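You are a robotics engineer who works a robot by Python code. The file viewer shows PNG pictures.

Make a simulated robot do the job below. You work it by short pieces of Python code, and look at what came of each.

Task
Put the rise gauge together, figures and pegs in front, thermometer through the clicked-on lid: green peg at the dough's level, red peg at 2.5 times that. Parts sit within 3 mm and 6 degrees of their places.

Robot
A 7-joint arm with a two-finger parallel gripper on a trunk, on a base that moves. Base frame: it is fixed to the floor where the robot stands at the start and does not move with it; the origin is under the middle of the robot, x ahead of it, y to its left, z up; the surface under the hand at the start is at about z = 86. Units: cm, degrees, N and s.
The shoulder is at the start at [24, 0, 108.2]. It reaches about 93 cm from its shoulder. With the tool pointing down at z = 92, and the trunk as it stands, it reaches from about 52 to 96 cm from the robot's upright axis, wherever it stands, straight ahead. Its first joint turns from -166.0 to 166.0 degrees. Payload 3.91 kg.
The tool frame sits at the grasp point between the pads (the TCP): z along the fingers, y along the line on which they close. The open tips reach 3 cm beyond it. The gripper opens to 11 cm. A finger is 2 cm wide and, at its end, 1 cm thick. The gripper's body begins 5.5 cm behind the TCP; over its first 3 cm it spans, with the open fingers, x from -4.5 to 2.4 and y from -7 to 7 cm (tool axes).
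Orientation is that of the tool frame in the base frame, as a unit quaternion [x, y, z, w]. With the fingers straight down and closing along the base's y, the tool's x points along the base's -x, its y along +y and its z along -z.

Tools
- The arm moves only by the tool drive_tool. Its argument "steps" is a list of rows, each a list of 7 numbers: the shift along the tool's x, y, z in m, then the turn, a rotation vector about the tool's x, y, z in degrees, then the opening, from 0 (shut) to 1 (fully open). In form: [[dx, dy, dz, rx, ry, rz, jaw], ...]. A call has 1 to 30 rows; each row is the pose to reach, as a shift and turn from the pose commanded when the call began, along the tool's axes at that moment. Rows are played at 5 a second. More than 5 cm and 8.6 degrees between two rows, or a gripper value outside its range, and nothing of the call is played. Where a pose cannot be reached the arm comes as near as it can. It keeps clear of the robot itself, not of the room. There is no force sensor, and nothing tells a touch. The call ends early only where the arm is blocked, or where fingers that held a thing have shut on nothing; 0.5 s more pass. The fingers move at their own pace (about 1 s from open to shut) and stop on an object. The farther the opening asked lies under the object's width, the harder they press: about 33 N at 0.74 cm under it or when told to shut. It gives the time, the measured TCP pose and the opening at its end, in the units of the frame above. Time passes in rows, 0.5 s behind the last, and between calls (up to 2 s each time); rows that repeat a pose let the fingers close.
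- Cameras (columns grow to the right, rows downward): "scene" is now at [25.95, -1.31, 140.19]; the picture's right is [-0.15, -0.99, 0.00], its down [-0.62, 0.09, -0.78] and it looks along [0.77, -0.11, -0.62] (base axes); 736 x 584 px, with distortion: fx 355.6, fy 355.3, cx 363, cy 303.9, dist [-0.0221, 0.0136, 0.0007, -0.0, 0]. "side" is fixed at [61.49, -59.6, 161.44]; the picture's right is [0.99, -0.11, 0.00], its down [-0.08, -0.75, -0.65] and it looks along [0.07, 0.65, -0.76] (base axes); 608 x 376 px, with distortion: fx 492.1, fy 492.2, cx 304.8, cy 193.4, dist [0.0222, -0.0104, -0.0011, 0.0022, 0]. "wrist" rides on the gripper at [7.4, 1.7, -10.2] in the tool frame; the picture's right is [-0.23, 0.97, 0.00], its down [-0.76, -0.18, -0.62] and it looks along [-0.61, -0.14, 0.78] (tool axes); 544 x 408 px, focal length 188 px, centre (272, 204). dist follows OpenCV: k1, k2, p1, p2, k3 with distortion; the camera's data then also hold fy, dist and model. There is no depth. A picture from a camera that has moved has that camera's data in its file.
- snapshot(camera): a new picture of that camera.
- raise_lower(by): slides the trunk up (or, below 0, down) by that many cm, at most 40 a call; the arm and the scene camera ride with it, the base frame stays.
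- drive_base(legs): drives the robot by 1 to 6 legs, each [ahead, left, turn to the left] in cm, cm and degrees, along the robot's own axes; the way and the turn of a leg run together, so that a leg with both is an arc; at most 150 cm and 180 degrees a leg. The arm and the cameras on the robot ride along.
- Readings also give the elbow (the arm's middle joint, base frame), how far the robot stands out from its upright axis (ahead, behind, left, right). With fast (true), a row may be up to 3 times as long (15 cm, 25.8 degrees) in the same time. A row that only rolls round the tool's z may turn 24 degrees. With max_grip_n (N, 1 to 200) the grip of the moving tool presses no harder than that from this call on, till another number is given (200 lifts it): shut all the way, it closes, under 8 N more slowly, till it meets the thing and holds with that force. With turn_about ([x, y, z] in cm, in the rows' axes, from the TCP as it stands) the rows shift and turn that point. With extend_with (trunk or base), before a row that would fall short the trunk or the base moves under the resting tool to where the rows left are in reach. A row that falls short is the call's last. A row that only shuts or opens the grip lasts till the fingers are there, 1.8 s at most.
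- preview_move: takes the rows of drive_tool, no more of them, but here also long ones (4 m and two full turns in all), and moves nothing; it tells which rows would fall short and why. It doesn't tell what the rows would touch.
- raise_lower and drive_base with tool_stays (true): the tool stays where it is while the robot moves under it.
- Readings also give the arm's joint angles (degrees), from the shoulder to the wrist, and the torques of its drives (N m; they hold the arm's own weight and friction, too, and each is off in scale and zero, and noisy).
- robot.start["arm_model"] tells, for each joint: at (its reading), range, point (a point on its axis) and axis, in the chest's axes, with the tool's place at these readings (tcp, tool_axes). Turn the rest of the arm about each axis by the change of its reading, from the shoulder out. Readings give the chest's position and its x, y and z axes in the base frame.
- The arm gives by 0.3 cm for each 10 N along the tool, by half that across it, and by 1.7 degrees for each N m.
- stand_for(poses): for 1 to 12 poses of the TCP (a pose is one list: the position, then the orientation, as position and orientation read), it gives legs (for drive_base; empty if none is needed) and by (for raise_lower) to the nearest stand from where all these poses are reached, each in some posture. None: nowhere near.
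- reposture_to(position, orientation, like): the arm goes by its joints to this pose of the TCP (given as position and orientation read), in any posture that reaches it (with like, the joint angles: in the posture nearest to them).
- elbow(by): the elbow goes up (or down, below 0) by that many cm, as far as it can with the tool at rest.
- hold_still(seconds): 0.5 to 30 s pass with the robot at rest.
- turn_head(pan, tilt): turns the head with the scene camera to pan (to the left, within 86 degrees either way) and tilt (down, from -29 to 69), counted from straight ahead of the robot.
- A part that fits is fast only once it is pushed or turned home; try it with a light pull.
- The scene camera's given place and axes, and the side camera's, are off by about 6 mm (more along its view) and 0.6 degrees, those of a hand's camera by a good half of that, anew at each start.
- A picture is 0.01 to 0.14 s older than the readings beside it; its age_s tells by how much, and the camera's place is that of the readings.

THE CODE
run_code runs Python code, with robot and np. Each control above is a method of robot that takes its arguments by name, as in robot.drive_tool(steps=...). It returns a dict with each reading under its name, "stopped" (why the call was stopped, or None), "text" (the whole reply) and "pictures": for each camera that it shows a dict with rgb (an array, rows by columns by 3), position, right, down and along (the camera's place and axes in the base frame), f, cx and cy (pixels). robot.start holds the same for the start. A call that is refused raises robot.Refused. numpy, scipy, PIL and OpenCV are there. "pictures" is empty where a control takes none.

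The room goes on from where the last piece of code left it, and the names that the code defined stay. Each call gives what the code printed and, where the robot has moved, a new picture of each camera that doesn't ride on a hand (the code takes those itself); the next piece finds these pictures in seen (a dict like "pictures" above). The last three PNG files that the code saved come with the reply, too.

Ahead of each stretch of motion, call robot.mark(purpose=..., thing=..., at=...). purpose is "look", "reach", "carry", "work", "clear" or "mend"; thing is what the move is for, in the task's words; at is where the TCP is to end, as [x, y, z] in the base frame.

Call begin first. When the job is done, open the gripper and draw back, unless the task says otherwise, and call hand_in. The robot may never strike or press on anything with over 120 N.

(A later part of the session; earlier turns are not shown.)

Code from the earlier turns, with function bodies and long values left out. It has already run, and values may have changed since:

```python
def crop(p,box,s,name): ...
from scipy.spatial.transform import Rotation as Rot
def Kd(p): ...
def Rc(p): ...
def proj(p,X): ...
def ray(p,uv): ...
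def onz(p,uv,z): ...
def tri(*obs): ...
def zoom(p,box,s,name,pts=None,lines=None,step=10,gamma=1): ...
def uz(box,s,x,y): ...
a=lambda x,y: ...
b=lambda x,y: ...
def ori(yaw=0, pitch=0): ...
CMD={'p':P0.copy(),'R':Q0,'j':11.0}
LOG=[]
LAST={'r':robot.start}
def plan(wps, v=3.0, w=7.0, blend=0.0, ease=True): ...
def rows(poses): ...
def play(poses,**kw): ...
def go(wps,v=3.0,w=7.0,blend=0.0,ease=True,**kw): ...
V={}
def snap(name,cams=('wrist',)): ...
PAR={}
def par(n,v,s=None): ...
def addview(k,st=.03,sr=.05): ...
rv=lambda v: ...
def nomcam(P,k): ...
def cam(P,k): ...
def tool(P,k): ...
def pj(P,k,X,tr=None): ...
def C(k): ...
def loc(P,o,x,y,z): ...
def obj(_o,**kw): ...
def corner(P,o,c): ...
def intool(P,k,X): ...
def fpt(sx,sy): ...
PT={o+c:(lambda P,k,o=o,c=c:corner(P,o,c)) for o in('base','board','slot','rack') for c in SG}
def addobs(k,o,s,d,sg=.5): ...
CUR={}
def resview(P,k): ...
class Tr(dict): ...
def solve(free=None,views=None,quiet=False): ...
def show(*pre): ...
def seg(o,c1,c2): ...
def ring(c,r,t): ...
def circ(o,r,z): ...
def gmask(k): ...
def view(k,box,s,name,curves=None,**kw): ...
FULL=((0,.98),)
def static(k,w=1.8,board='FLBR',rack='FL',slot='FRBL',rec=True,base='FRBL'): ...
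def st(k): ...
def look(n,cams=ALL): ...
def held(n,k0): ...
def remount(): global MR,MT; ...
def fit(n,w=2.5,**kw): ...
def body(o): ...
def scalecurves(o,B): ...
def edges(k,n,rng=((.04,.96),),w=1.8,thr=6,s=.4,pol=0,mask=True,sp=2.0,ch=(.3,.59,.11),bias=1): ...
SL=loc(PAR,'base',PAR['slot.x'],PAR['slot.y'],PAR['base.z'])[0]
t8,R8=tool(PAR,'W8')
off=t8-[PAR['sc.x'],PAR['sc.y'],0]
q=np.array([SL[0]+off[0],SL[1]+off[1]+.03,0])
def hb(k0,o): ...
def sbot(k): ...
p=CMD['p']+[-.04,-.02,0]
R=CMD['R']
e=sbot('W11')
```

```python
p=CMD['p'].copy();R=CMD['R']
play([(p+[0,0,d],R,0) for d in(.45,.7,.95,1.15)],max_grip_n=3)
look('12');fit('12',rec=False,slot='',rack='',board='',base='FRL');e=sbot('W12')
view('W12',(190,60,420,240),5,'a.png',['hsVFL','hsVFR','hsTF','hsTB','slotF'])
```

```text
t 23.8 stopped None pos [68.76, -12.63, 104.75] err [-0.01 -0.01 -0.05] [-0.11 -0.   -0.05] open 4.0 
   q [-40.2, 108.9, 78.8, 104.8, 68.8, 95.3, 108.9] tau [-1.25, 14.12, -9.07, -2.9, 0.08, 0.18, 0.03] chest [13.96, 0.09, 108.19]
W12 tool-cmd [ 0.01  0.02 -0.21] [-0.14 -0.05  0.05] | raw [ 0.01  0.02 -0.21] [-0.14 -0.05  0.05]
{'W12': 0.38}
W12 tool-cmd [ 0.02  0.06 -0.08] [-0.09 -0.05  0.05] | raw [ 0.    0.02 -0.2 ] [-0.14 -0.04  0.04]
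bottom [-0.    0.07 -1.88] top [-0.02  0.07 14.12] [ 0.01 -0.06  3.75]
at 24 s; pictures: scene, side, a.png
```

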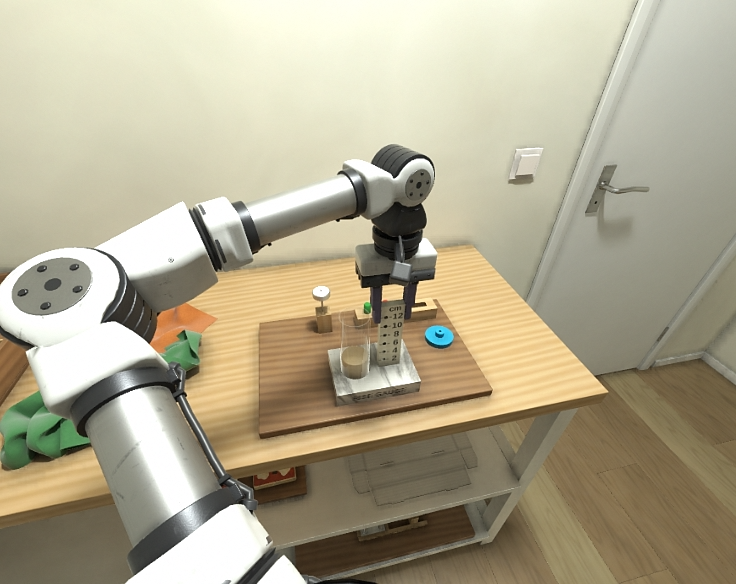

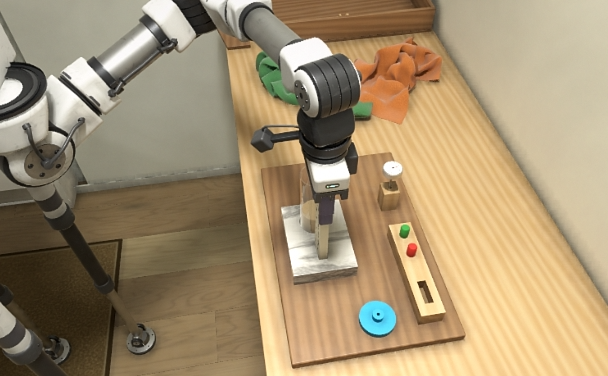

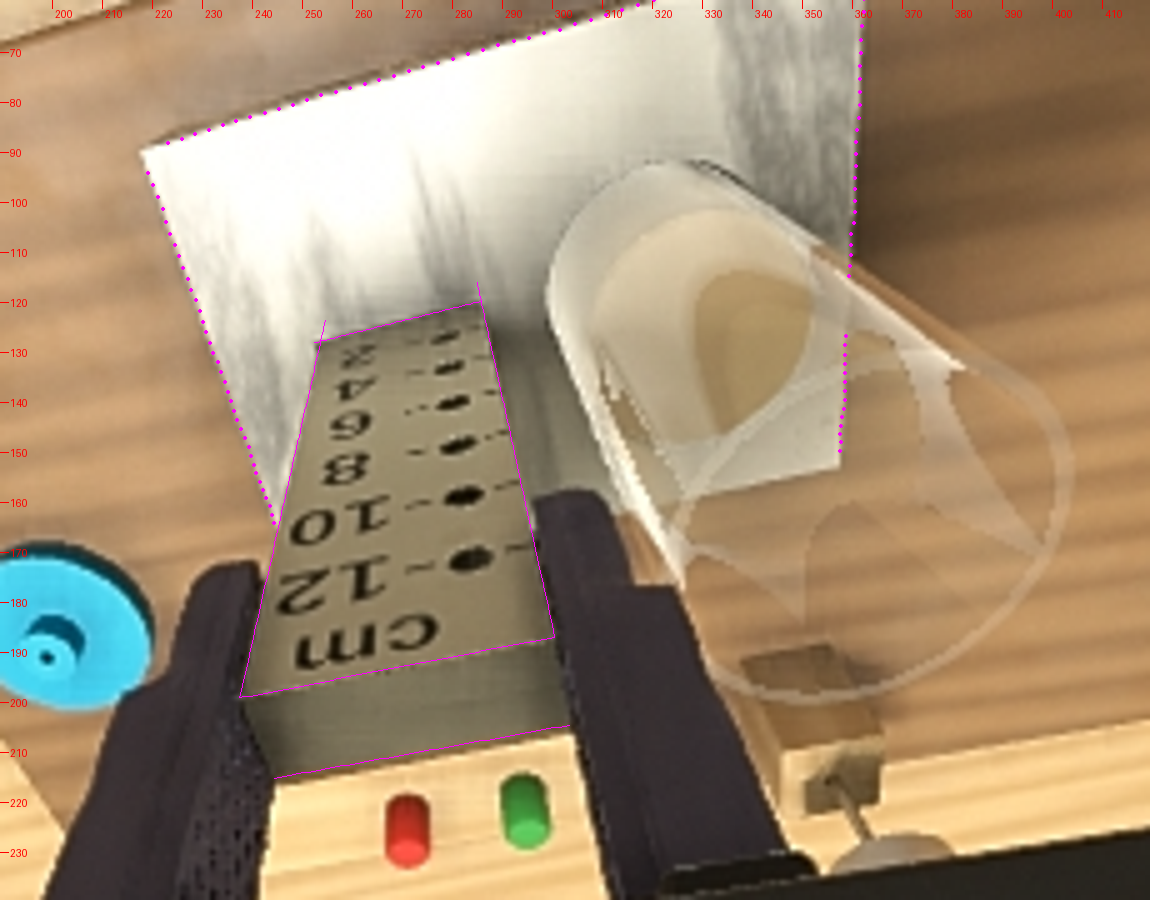

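```python
p=CMD['p'].copy();R=CMD['R']
play([(p+[0,0,-d],R,0) for d in(.0,.3,.7,1.1,1.45,1.7)],max_grip_n=200)
look('13');fit('13',rec=False,slot='',rack='',board='',base='FRL');e=sbot('W13')
view('W13',(190,60,420,240),5,'a.png',['hsVFL','hsVFR','hsTF','hsTB','slotF'])
```

```text
t 25.3 stopped None pos [68.7, -12.51, 104.2] err [-0.07  0.11  1.1 ] [ 0.02 -0.57 -0.05] open 3.95 
   q [-40.2, 108.5, 79.4, 105.6, 69.8, 94.7, 108.5] tau [-0.41, 7.74, 1.04, 0.76, -0.3, -0.24, 0.01] chest [13.85, 0.18, 108.26]
W13 tool-cmd [-0.11 -0.    1.04] [ 0.1  -0.61  0.02] | raw [-0.11 -0.    1.04] [ 0.1  -0.61  0.02]
{'W13': 0.53}
W13 tool-cmd [-0.11  0.03  1.12] [ 0.03 -0.59  0.02] | raw [-0.11  0.01  1.05] [ 0.09 -0.61  0.02]
bottom [ 0.02  0.06 -2.38] top [-0.15  0.03 13.62] [ 0.11 -0.61  3.73]
at 25 s; pictures: scene, side, a.png
```

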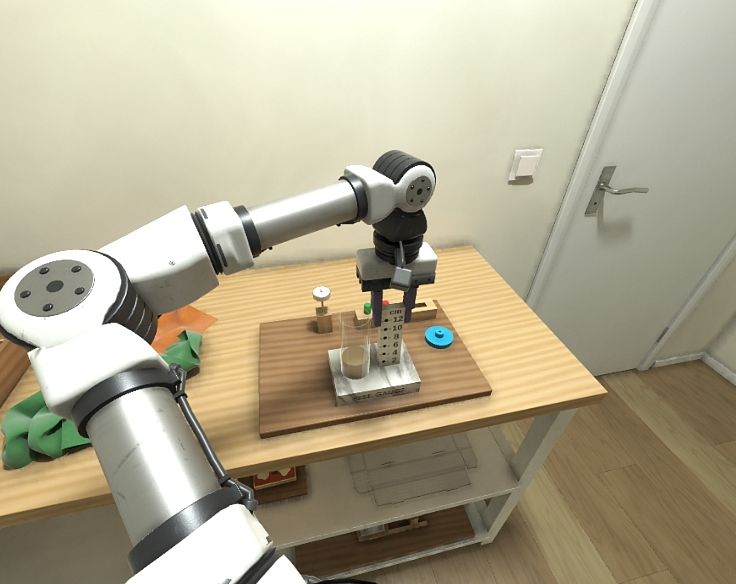

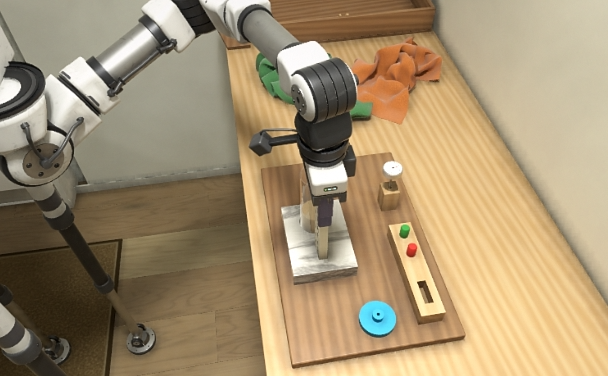

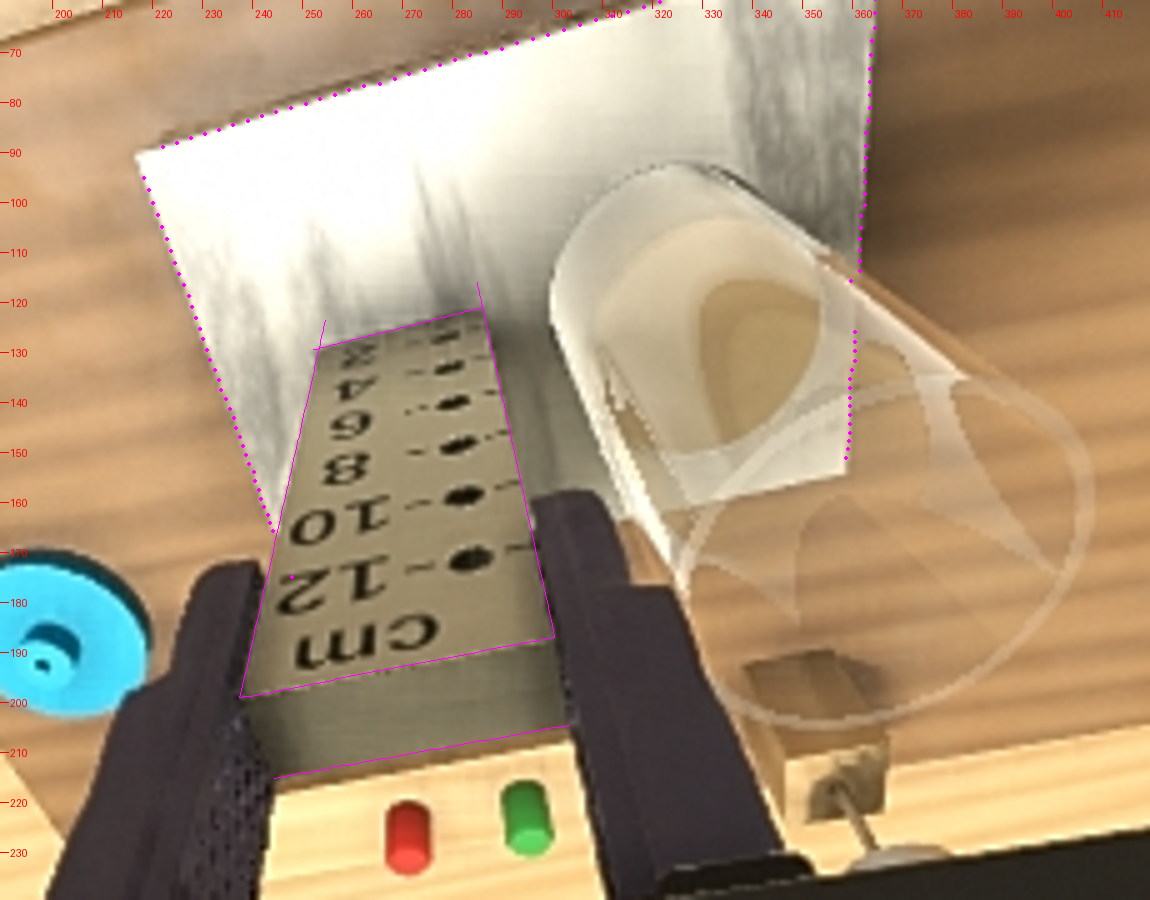

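```python
AM=robot.start['arm_model']
def fk(q,chest):
    pts=np.array(AM['point'],float);ax=np.array(AM['axis'],float);tcp=np.array(AM['tcp'],float);T=np.array(AM['tool_axes'],float)
    for i in range(7):
        R=rv(ax[i]/np.linalg.norm(ax[i])*(q[i]-AM['at'][i]));o=pts[i].copy()
        pts[i+1:]=(pts[i+1:]-o)@R.T+o;ax[i+1:]=ax[i+1:]@R.T;tcp=R@(tcp-o)+o;T=T@R.T
    return pts+chest,ax,tcp+chest,T
for c,r in LOG[::3]:
    pts,ax,tcp,T=fk(r['joint angles'],np.array(r['chest position']));print(r['position'],tcp,r['elbow'],pts[4],pts[5])
pr=robot.preview_move(steps=rows([(np.array([68.8,-12.6,110]),ori(4),4.6),(np.array([76.4,-25.3,105]),ori(4),4),(np.array([76.4,-25.3,92]),ori(4),4)]))
print({k:v for k,v in pr.items() if k!='pictures'})
r=LOG[-1][1];pts,ax,tcp,T=fk(r['joint angles'],np.array(r['chest position']))
r7=[r for c,r in LOG if r['time_s']==14.8][0];pts7=fk(r7['joint angles'],np.array(r7['chest position']))[0];print(pts7)
zoom(V['D7'],(0,0,608,376),2,'a.png',lines=[pj(PAR,'D7',pts7)],step=50);zoom(V['S13'],(0,100,500,500),2,'b.png',lines=[pj(PAR,'S13',pts[2:])],step=50)
```

```text
[67.59, 3.87, 109.26] [ 67.49   3.72 109.24] [42.62, 28.41, 120.8] [ 52.09  22.02 124.52] [ 67.61   3.81 129.74]
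[78.21, 4.28, 100.13] [ 78.04   4.14 100.27] [49.16, 25.25, 115.92] [ 59.64  20.1  118.01] [ 78.04   4.17 120.77]
[68.54, -6.35, 101.96] [ 68.58  -6.36 102.05] [49.11, 24.12, 118.95] [ 57.28  15.31 120.83] [ 68.55  -6.37 122.55]
[84.53, -22.54, 104.16] [ 84.55 -22.55 104.23] [59.02, 1.91, 118.33] [ 68.71  -4.24 120.86] [ 84.52 -22.53 124.73]
[68.88, -12.58, 106.22] [ 68.87 -12.58 106.24] [51.95, 18.95, 121.1] [ 59.37   9.84 123.94] [ 68.84 -12.57 126.74]
[68.7, -12.51, 104.2] [ 68.64 -12.44 104.02] [51.99, 19.28, 120.51] [ 59.33  10.13 122.49] [ 68.47 -12.5  124.52]
{'stopped': None, 'text': 'every row is in reach', 'every row is in reach': ''}
[[ 24.03   0.03 118.28]
 [ 24.03   0.03 108.28]
 [ 34.14   1.13 111.91]
 [ 58.1    0.19 120.45]
 [ 68.2   -5.34 124.  ]
 [ 84.73 -22.46 129.76]
 [ 84.74 -22.48 122.76]]
at 25 s; pictures: scene, side, a.png, b.png
```

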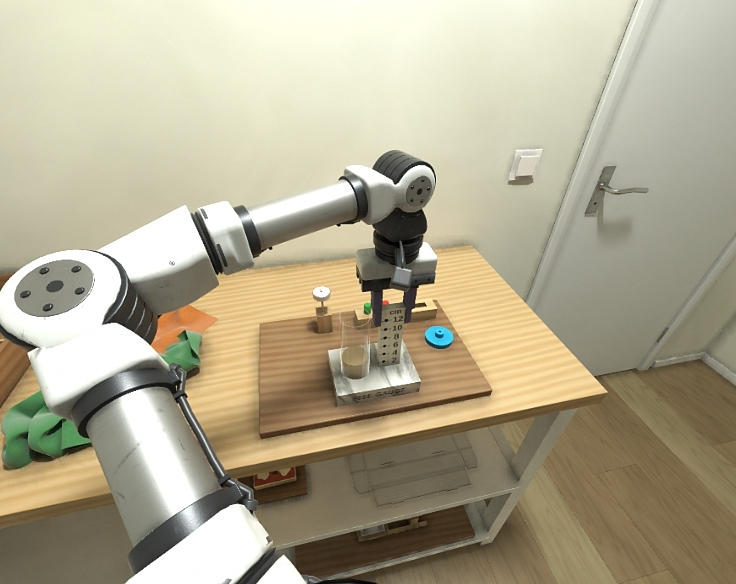

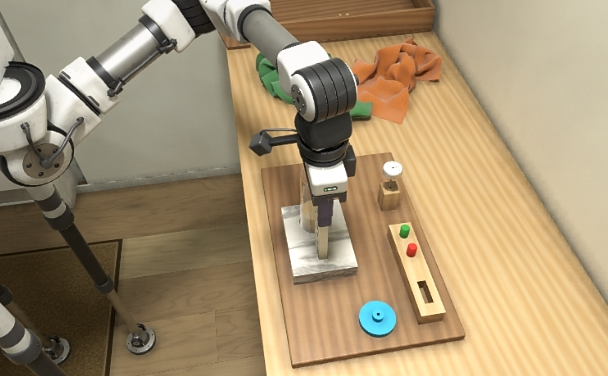

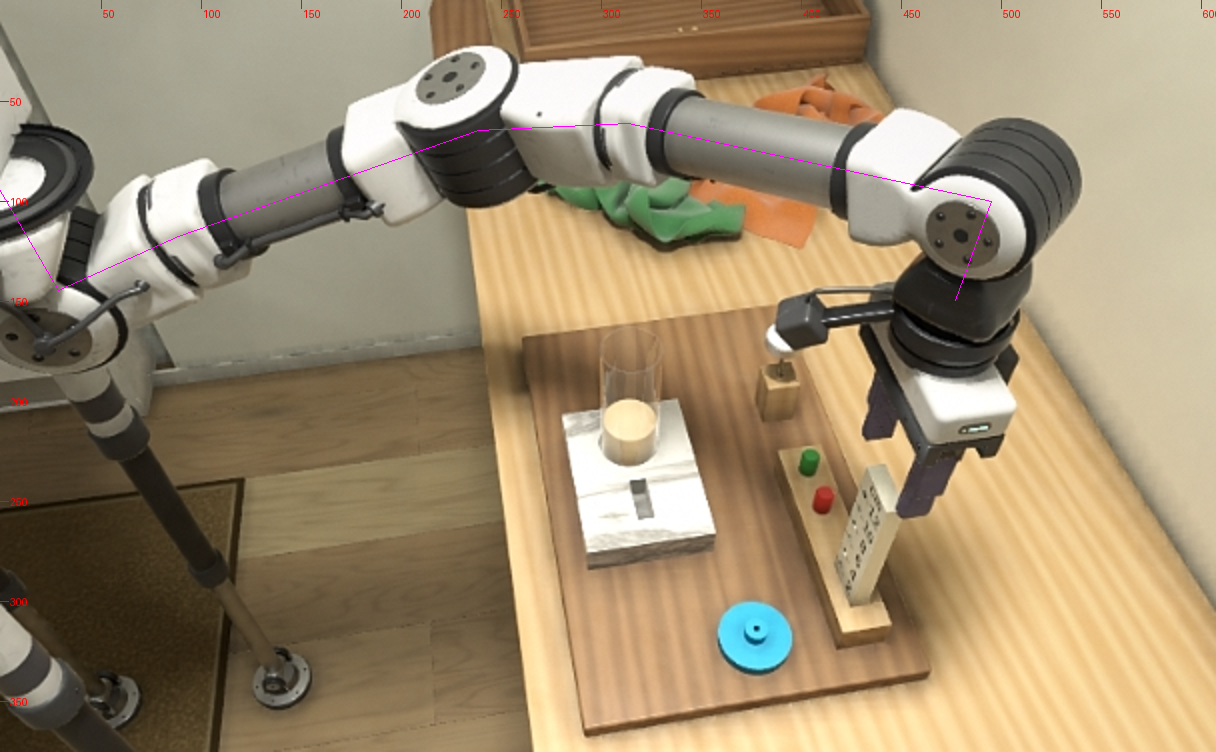

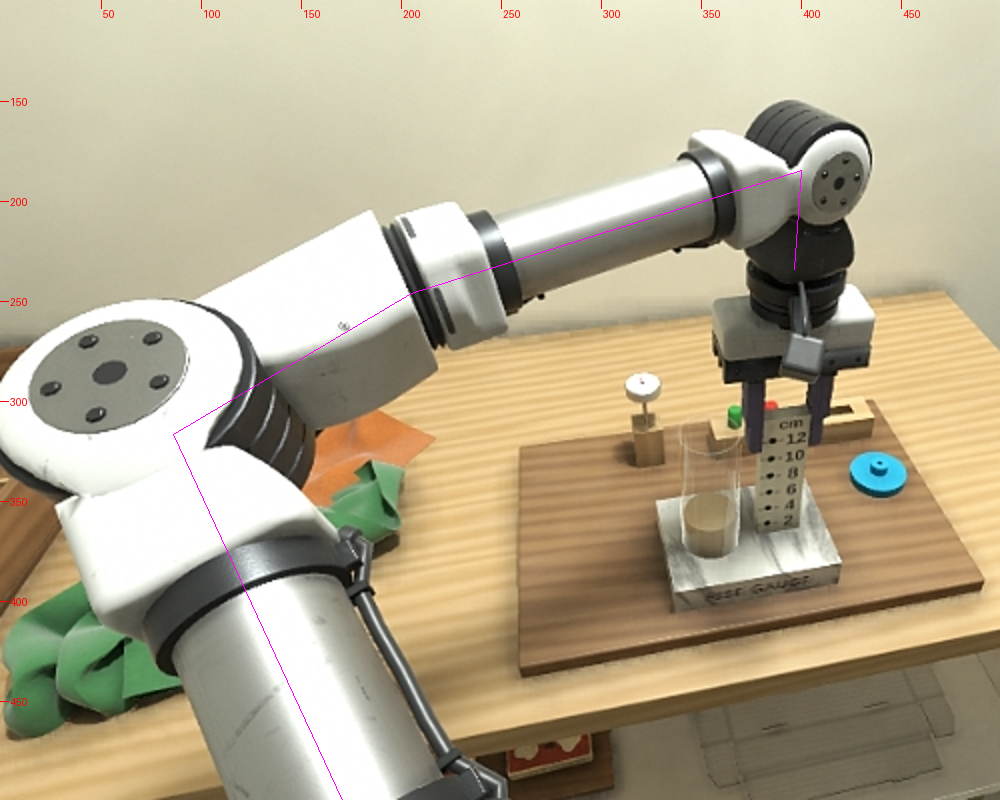

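```python
p=CMD['p'].copy();R=CMD['R']
robot.mark(purpose='clear',thing='scale with the figures',at=[p[0],p[1],109.5])
p=p+[.06,-.03,0]
play([(p+[0,0,.7],R,0),(p+[0,0,1.15],R,0),(p+[0,0,1.15],R,4.55)])
LD=np.array([PAR['lid.x'],PAR['lid.y'],PAR['lid.z']]);print(LD)
robot.mark(purpose='reach',thing='lid',at=[LD[0],LD[1],91.9])
go([([p[0],p[1],110.2],None,4.55),([75.8,-24.3,108.5],ori(4),4),([LD[0]-.03,LD[1]-.03,103],None,3.6),([LD[0]-.03,LD[1]-.03,95.3],None,3.2)],v=3.0,blend=.7)
look('14');fit('14',rec=False,slot='',rack='FRB',board='',base='RB')
r=LAST['r'];print(fk(r['joint angles'],np.array(r['chest position']))[0][3:6])
view('W14',(150,0,544,280),3,'a.png',['lid','knob'])
```

```text
t 26.3 stopped None pos [68.96, -12.69, 104.24] err [ 0.13 -0.04 -0.01] [0.   0.   0.07] open 4.51 
   q [-40.0, 108.6, 79.3, 104.9, 69.3, 95.1, 108.8] tau [-0.69, 13.85, -8.92, -2.58, 0.12, -0.03, -0.01] chest [13.94, 0.03, 108.22]
[ 76.43 -25.27  89.02]
t 29.6 stopped None pos [76.41, -25.3, 95.17] err [ 0.01  0.   -0.13] [0.11 0.12 0.13] open 3.26 
   q [-16.0, 102.1, 92.6, 82.7, 77.7, 89.2, 109.5] tau [-0.87, 17.68, -9.4, -1.49, 0.04, -0.06, -0.07] chest [13.94, 0.03, 108.19]
W14 tool-cmd [-0.02  0.02  0.03] [ 0.01 -0.08  0.18] | raw [-0.02  0.02  0.03] [ 0.01 -0.08  0.18]
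{'W14': 0.26}
W14 tool-cmd [ 0.03  0.08 -0.09] [0.12 0.05 0.12] | raw [-0.03  0.02  0.02] [ 0.02 -0.06  0.18]
[[ 58.78   6.36 115.58]
 [ 66.57  -2.81 116.13]
 [ 76.4  -25.23 115.71]]
at 30 s; pictures: scene, side, a.png
```

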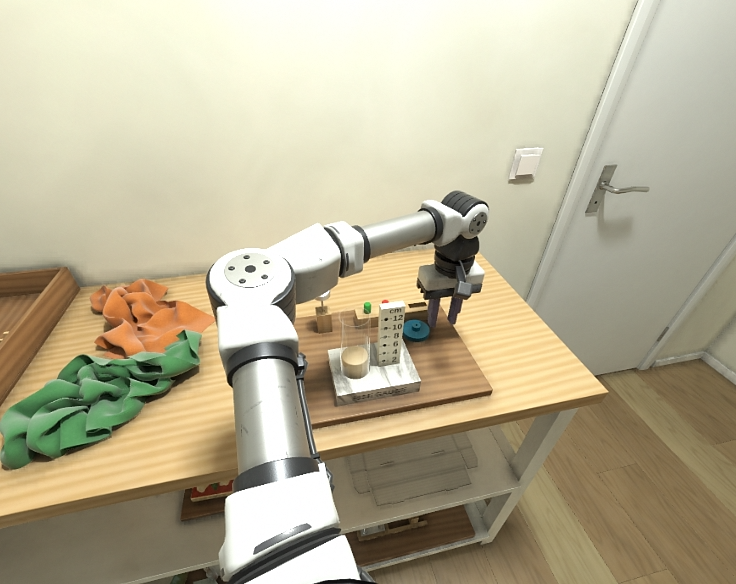

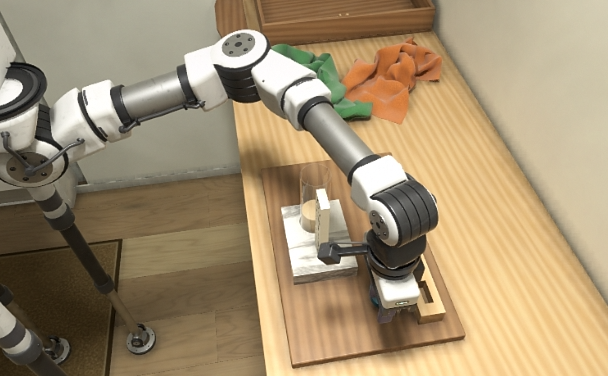

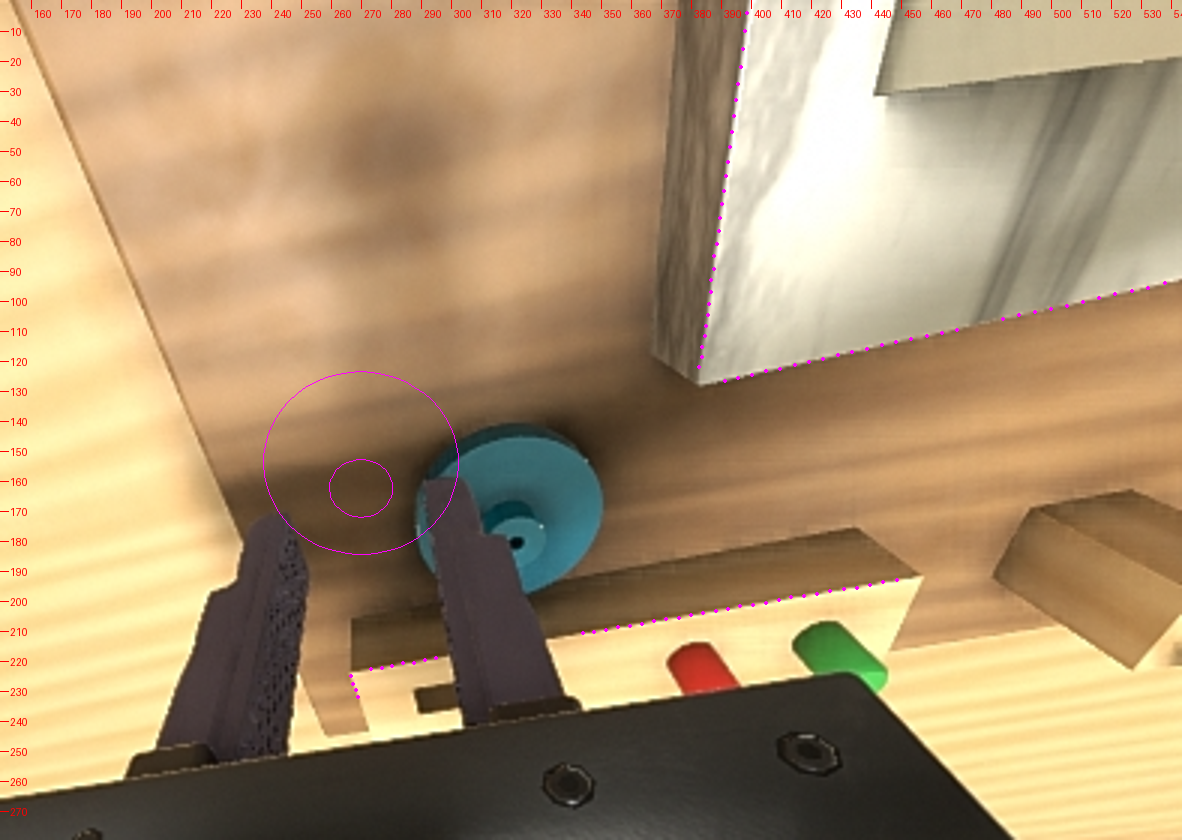

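```python
h=onz(C('W14'),uz((150,0),3,516,543),PAR['lid.zk']);print(h)
obj('l2',x=h[0],y=h[1])
CUR['l2']=circ('l2','lid.r','lid.z');CUR['k2']=circ('l2','lid.rk','lid.zk');CUR['l2b']=circ('l2','lid.r','board.z');CUR['k2b']=circ('l2','lid.rk','lid.z')
PT['l2hole']=lambda P,k:np.array([[P['l2.x'],P['l2.y'],P['lid.zk']]])
addobs('W14',(150,0),3,{'l2hole':(516.5,542.5),'rackFR':(351,671),'rackFL':(921,576),'boardBR':(326,736)})
edges('W14','l2',((.05,.3),),ch=(-.5,0,.5),pol=-1,bias=0)
solve(['l2','W14_']);show('l2');st('W14')
view('W14',(270,125,370,215),11,'a.png',['l2','k2','l2b','k2b']);view('S14',(300,280,480,410),6,'b.png',['l2','k2','baseF','baseR']);view('W14',(0,0,544,408),2,'c.png')
```

```text
[ 78.97 -20.87  90.11]
{'W14': 0.36}
l2.x=78.974(0.02)  l2.y=-20.855(0.01)
W14 tool-cmd [ 0.03  0.08 -0.08] [0.12 0.04 0.14] | raw [-0.03  0.02  0.02] [ 0.02 -0.06  0.18]
at 30 s; pictures: a.png, b.png, c.png
```

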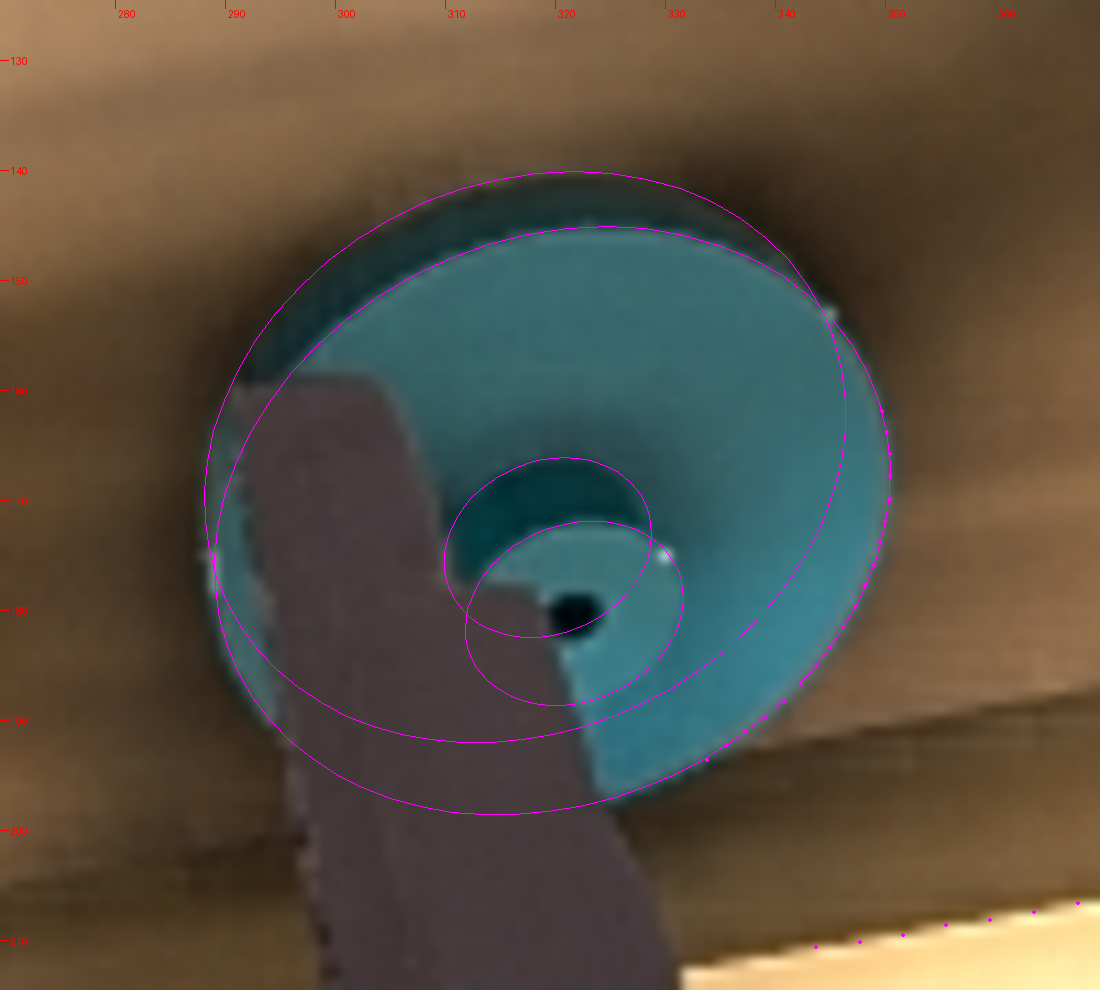

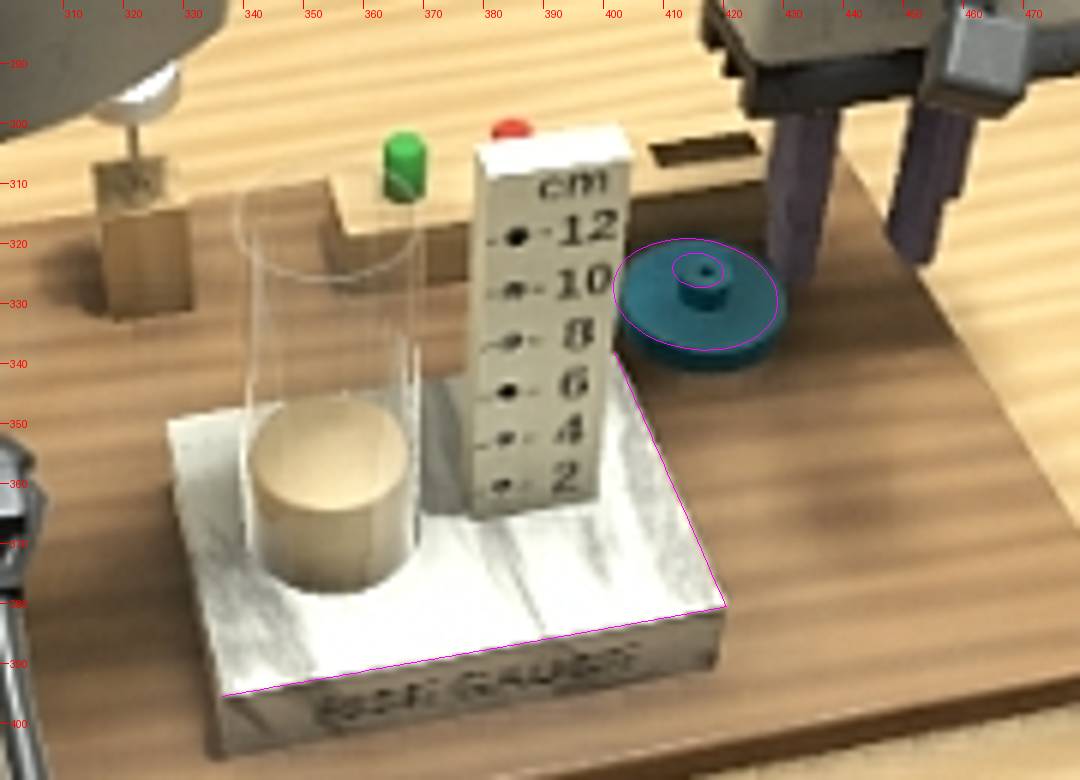

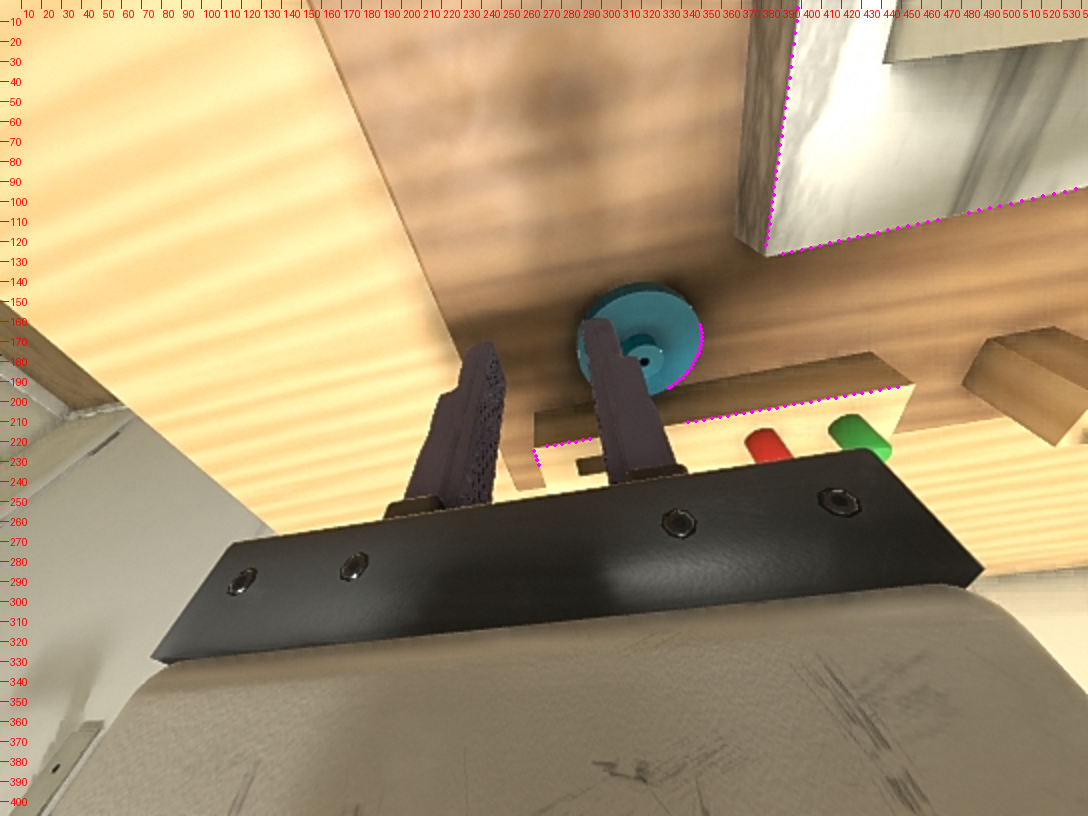

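```python
look('15');fit('15',rec=False,slot='',rack='FRB',board='',base='RB')
view('W15',(270,125,370,215),11,'a.png',['l2','k2']);view('S15',(370,290,460,370),10,'b.png',['l2','k2','baseR'])
```

```text
W15 tool-cmd [-0.03  0.02  0.02] [ 0.02 -0.06  0.18] | raw [-0.03  0.02  0.02] [ 0.02 -0.06  0.18]
{'W15': 0.25}
W15 tool-cmd [ 0.02  0.08 -0.1 ] [0.12 0.06 0.12] | raw [-0.03  0.01  0.01] [ 0.02 -0.05  0.17]
at 30 s; pictures: a.png, b.png
```

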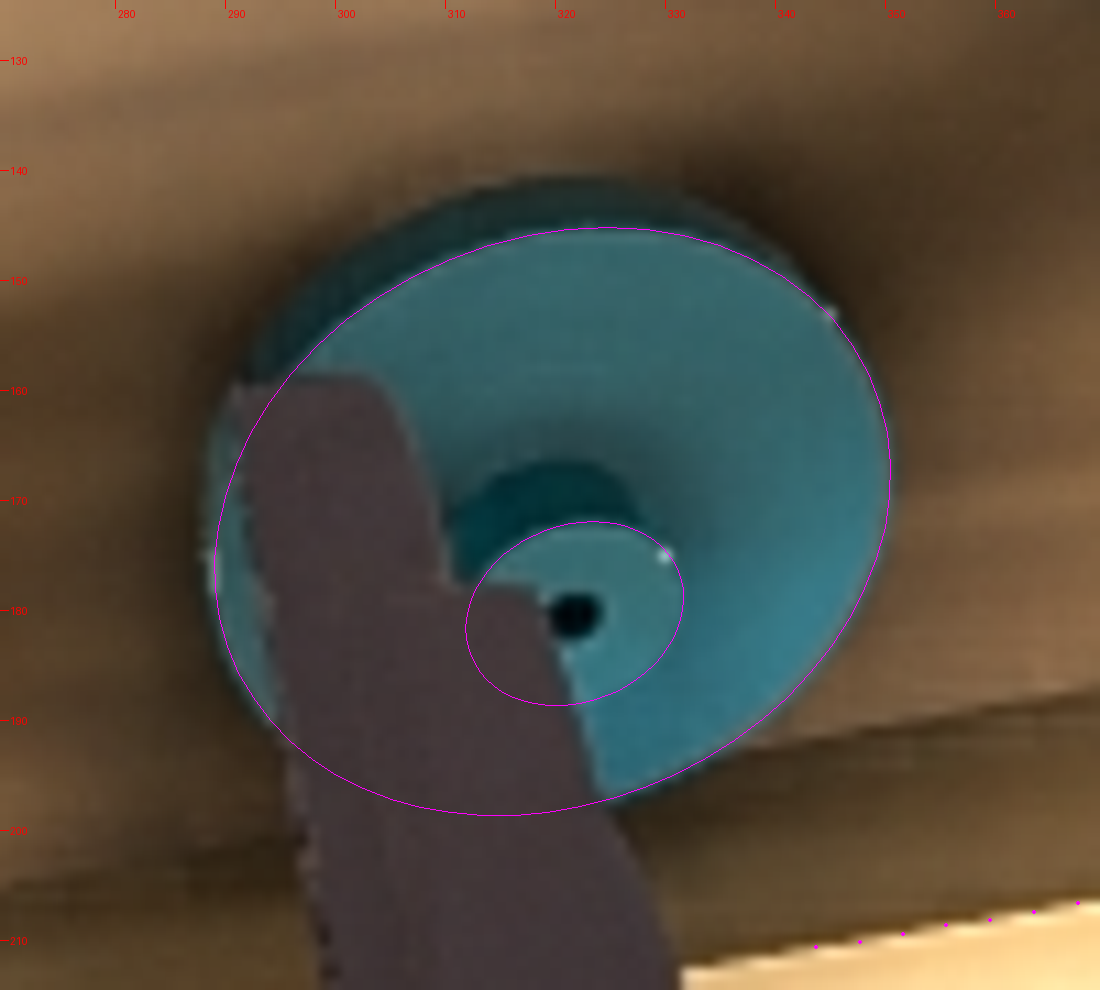

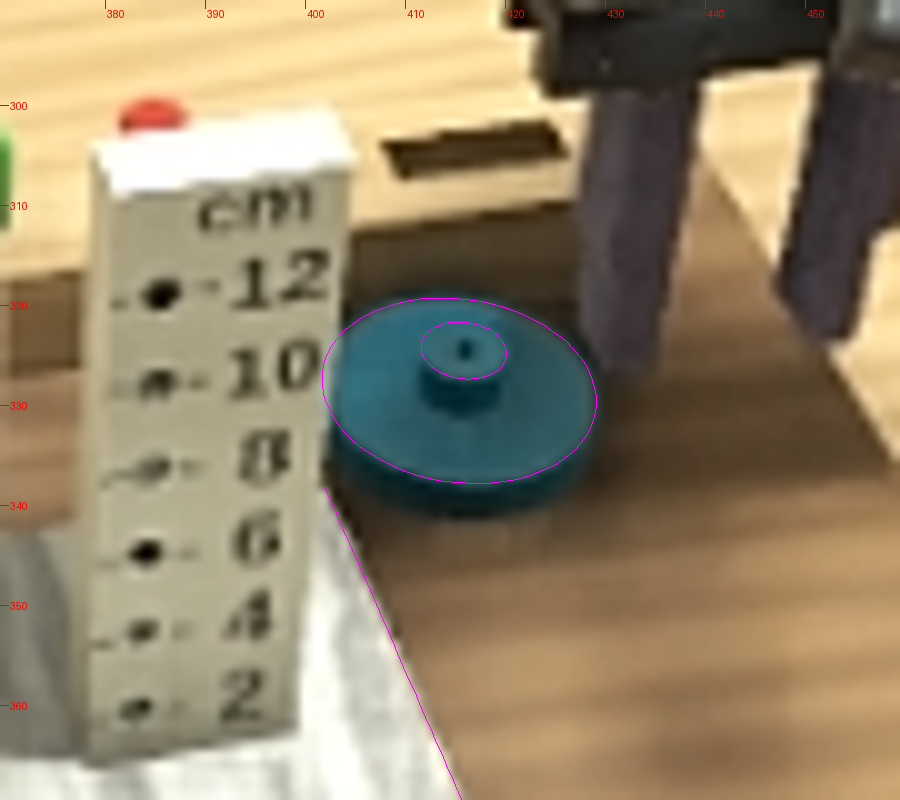

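```python
LD=np.array([PAR['l2.x'],PAR['l2.y'],PAR['lid.z']])
robot.mark(purpose='reach',thing='lid',at=[LD[0],LD[1],92.0])
go([([LD[0]-.05,LD[1]-.06,94.6],None,3.2),([LD[0]-.05,LD[1]-.06,92.12],None,2.9)],v=1.8,blend=.3)
look('16');fit('16',rec=False,slot='',rack='FRB',board='',base='RB')
r=LAST['r'];print(fk(r['joint angles'],np.array(r['chest position']))[0][3:6],tool(PAR,'W16')[0]-LD)
view('W16',(200,110,340,240),8,'a.png',['l2','k2'])
```

```text
t 31.5 stopped None pos [79.04, -20.99, 91.93] err [ 0.12 -0.07 -0.19] [0.11 0.12 0.13] open 2.94 
   q [-19.9, 99.4, 94.5, 81.8, 80.1, 87.1, 114.7] tau [-0.97, 17.9, -9.42, -1.29, 0.05, -0.06, 0.02] chest [13.95, 0.03, 108.19]
W16 tool-cmd [ 0.14 -0.05 -0.29] [0.19 0.02 0.18] | raw [ 0.14 -0.05 -0.29] [0.19 0.02 0.18]
{'W16': 0.31}
W16 tool-cmd [ 0.09 -0.02 -0.18] [0.17 0.06 0.15] | raw [ 0.14 -0.05 -0.28] [0.18 0.03 0.18]
[[ 58.58   8.84 113.8 ]
 [ 67.18   0.39 113.79]
 [ 78.93 -21.05 112.48]] [ 0.04 -0.08  2.91]
at 32 s; pictures: scene, side, a.png
```

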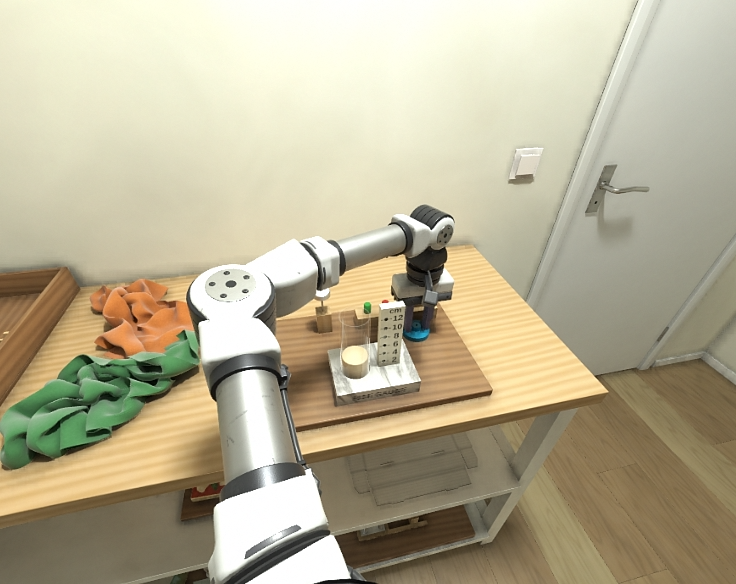

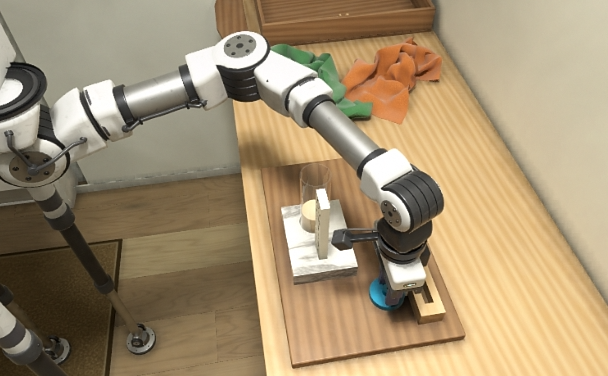

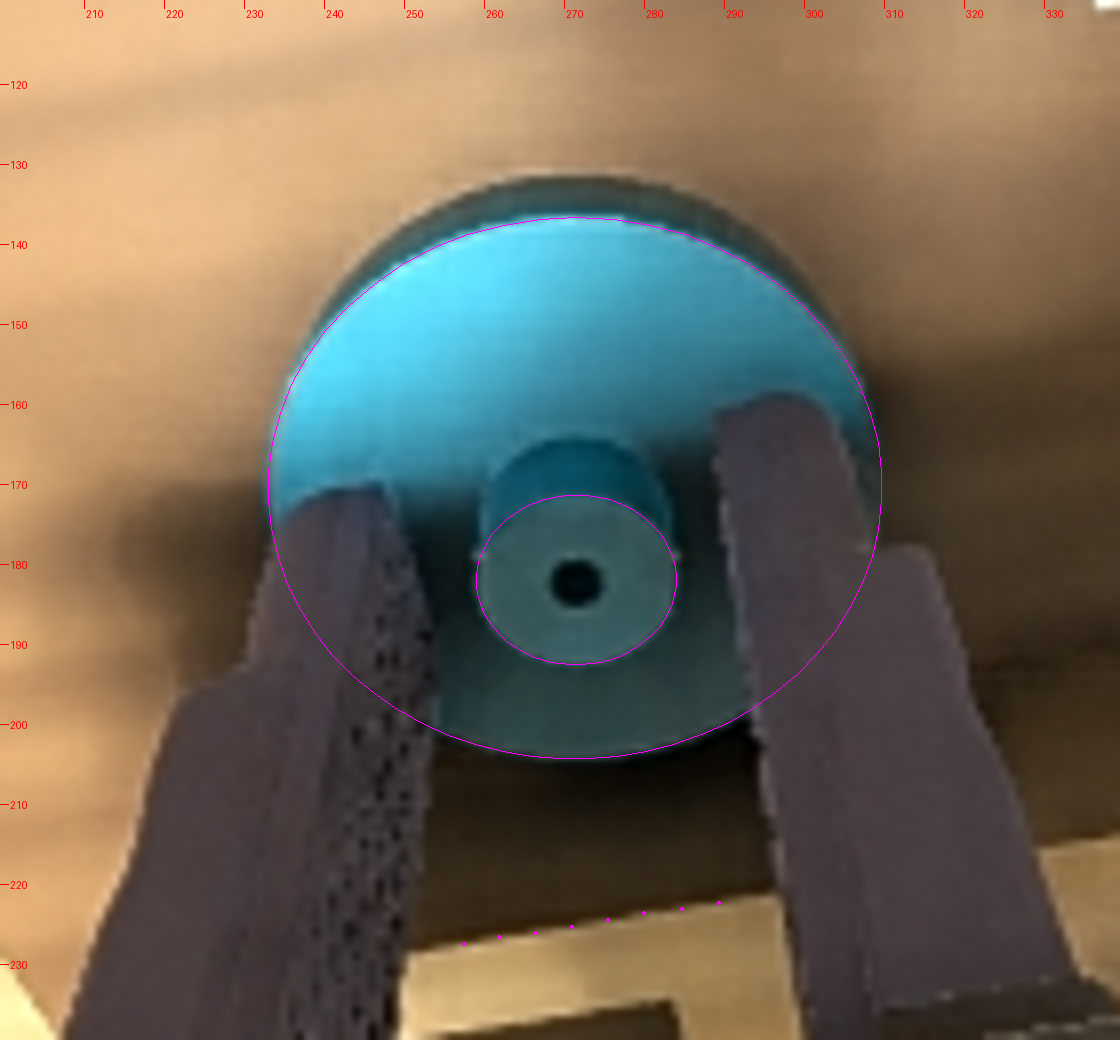

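```python
go([(CMD['p']+[0,.05,0],None,0)],max_grip_n=200)
look('17');fit('17',rec=False,slot='',rack='FRB',board='',base='RB')
RC=loc(PAR,'base',PAR['rec.x'],PAR['rec.y'],PAR['base.z'])[0]
obj('j2',x=RC[0]+.04,y=RC[1]+.06,z=103.3,zd=94.22)
CUR['rim2']=circ('j2','jar.r','j2.z');CUR['dough2']=circ('j2','jar.rd','j2.zd')
for it in range(2):
    for k in('W9','W10','W11','W12','W13'):
        edges(k,'rim2',((-.2,.35),),pol=-1,thr=3,w=1.5,s=.5);edges(k,'dough2',((.3,.7),),thr=3,w=1.5,s=.6)
    edges('S15','dough2',FULL,thr=8,s=.8)
    solve(['j2'])
show('j2');print(RC)
assert 1.5<LAST['r']['opening']<1.9
JC=np.array([PAR['j2.x'],PAR['j2.y'],PAR['j2.z']])
robot.mark(purpose='carry',thing='lid',at=[JC[0],JC[1],106.5])
go([([78.7,-20.8,98],None,None),([76,-11,109.6],None,None),([JC[0]+.04,JC[1],110.5],None,None),([JC[0]+.04,JC[1],108.4],None,None)],v=3,blend=.8)
look('18');fit('18',rec=False,slot='',rack='FL',board='',base='FL')
CUR['hl']=held('l2','W17');CUR['hk']=held('k2','W17')
view('W18',(150,50,370,260),5,'a.png',['hl','hk','rim2']);view('W12',(300,80,420,220),7,'b.png',['rim2','dough2']);view('S18',(320,260,440,400),7,'c.png',['hl','rim2'])
```

```text
t 32.5 stopped None pos [79.03, -20.98, 91.94] err [ 0.11 -0.11 -0.18] [0.11 0.12 0.13] open 1.68 
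   q [-19.9, 99.4, 94.6, 81.8, 80.0, 87.1, 114.7] tau [-0.22, 17.84, -9.11, -1.36, 0.01, 0.04, 0.02] chest [13.94, 0.03, 108.19]
W17 tool-cmd [ 0.13 -0.1  -0.27] [0.21 0.02 0.19] | raw [ 0.13 -0.1  -0.27] [0.21 0.02 0.19]
{'W17': 0.27}
W17 tool-cmd [ 0.09 -0.06 -0.18] [0.18 0.06 0.17] | raw [ 0.13 -0.1  -0.26] [0.2  0.02 0.19]
{'S15': 0.61, 'W10': 0.58, 'W11': 0.45, 'W12': 0.45, 'W13': 0.54, 'W9': 0.44}
{'S15': 0.6, 'W10': 0.58, 'W11': 0.44, 'W12': 0.45, 'W13': 0.54, 'W9': 0.44}
j2.x=68.485(0.01)  j2.y=-6.377(0.01)  j2.z=103.267(0.02)  j2.zd=94.222(0.05)
[68.44 -6.43 90.88]
t 35.6 stopped None pos [68.69, -6.45, 108.27] err [ 0.17 -0.07 -0.13] [0.11 0.23 0.13] open 1.68 
   q [-48.9, 111.7, 75.1, 104.7, 65.0, 98.1, 115.5] tau [-0.87, 13.01, -8.69, -3.51, 0.09, -0.03, 0.02] chest [14.05, -0.06, 108.14]
W18 tool-cmd [ 0.05 -0.04 -0.19] [0.21 0.05 0.24] | raw [ 0.05 -0.04 -0.19] [0.21 0.05 0.24]
{'W18': 0.34}
W18 tool-cmd [ 0.08 -0.06 -0.17] [0.16 0.18 0.16] | raw [ 0.05 -0.04 -0.19] [0.21 0.06 0.24]
at 36 s; pictures: scene, side, a.png, b.png, c.png
```

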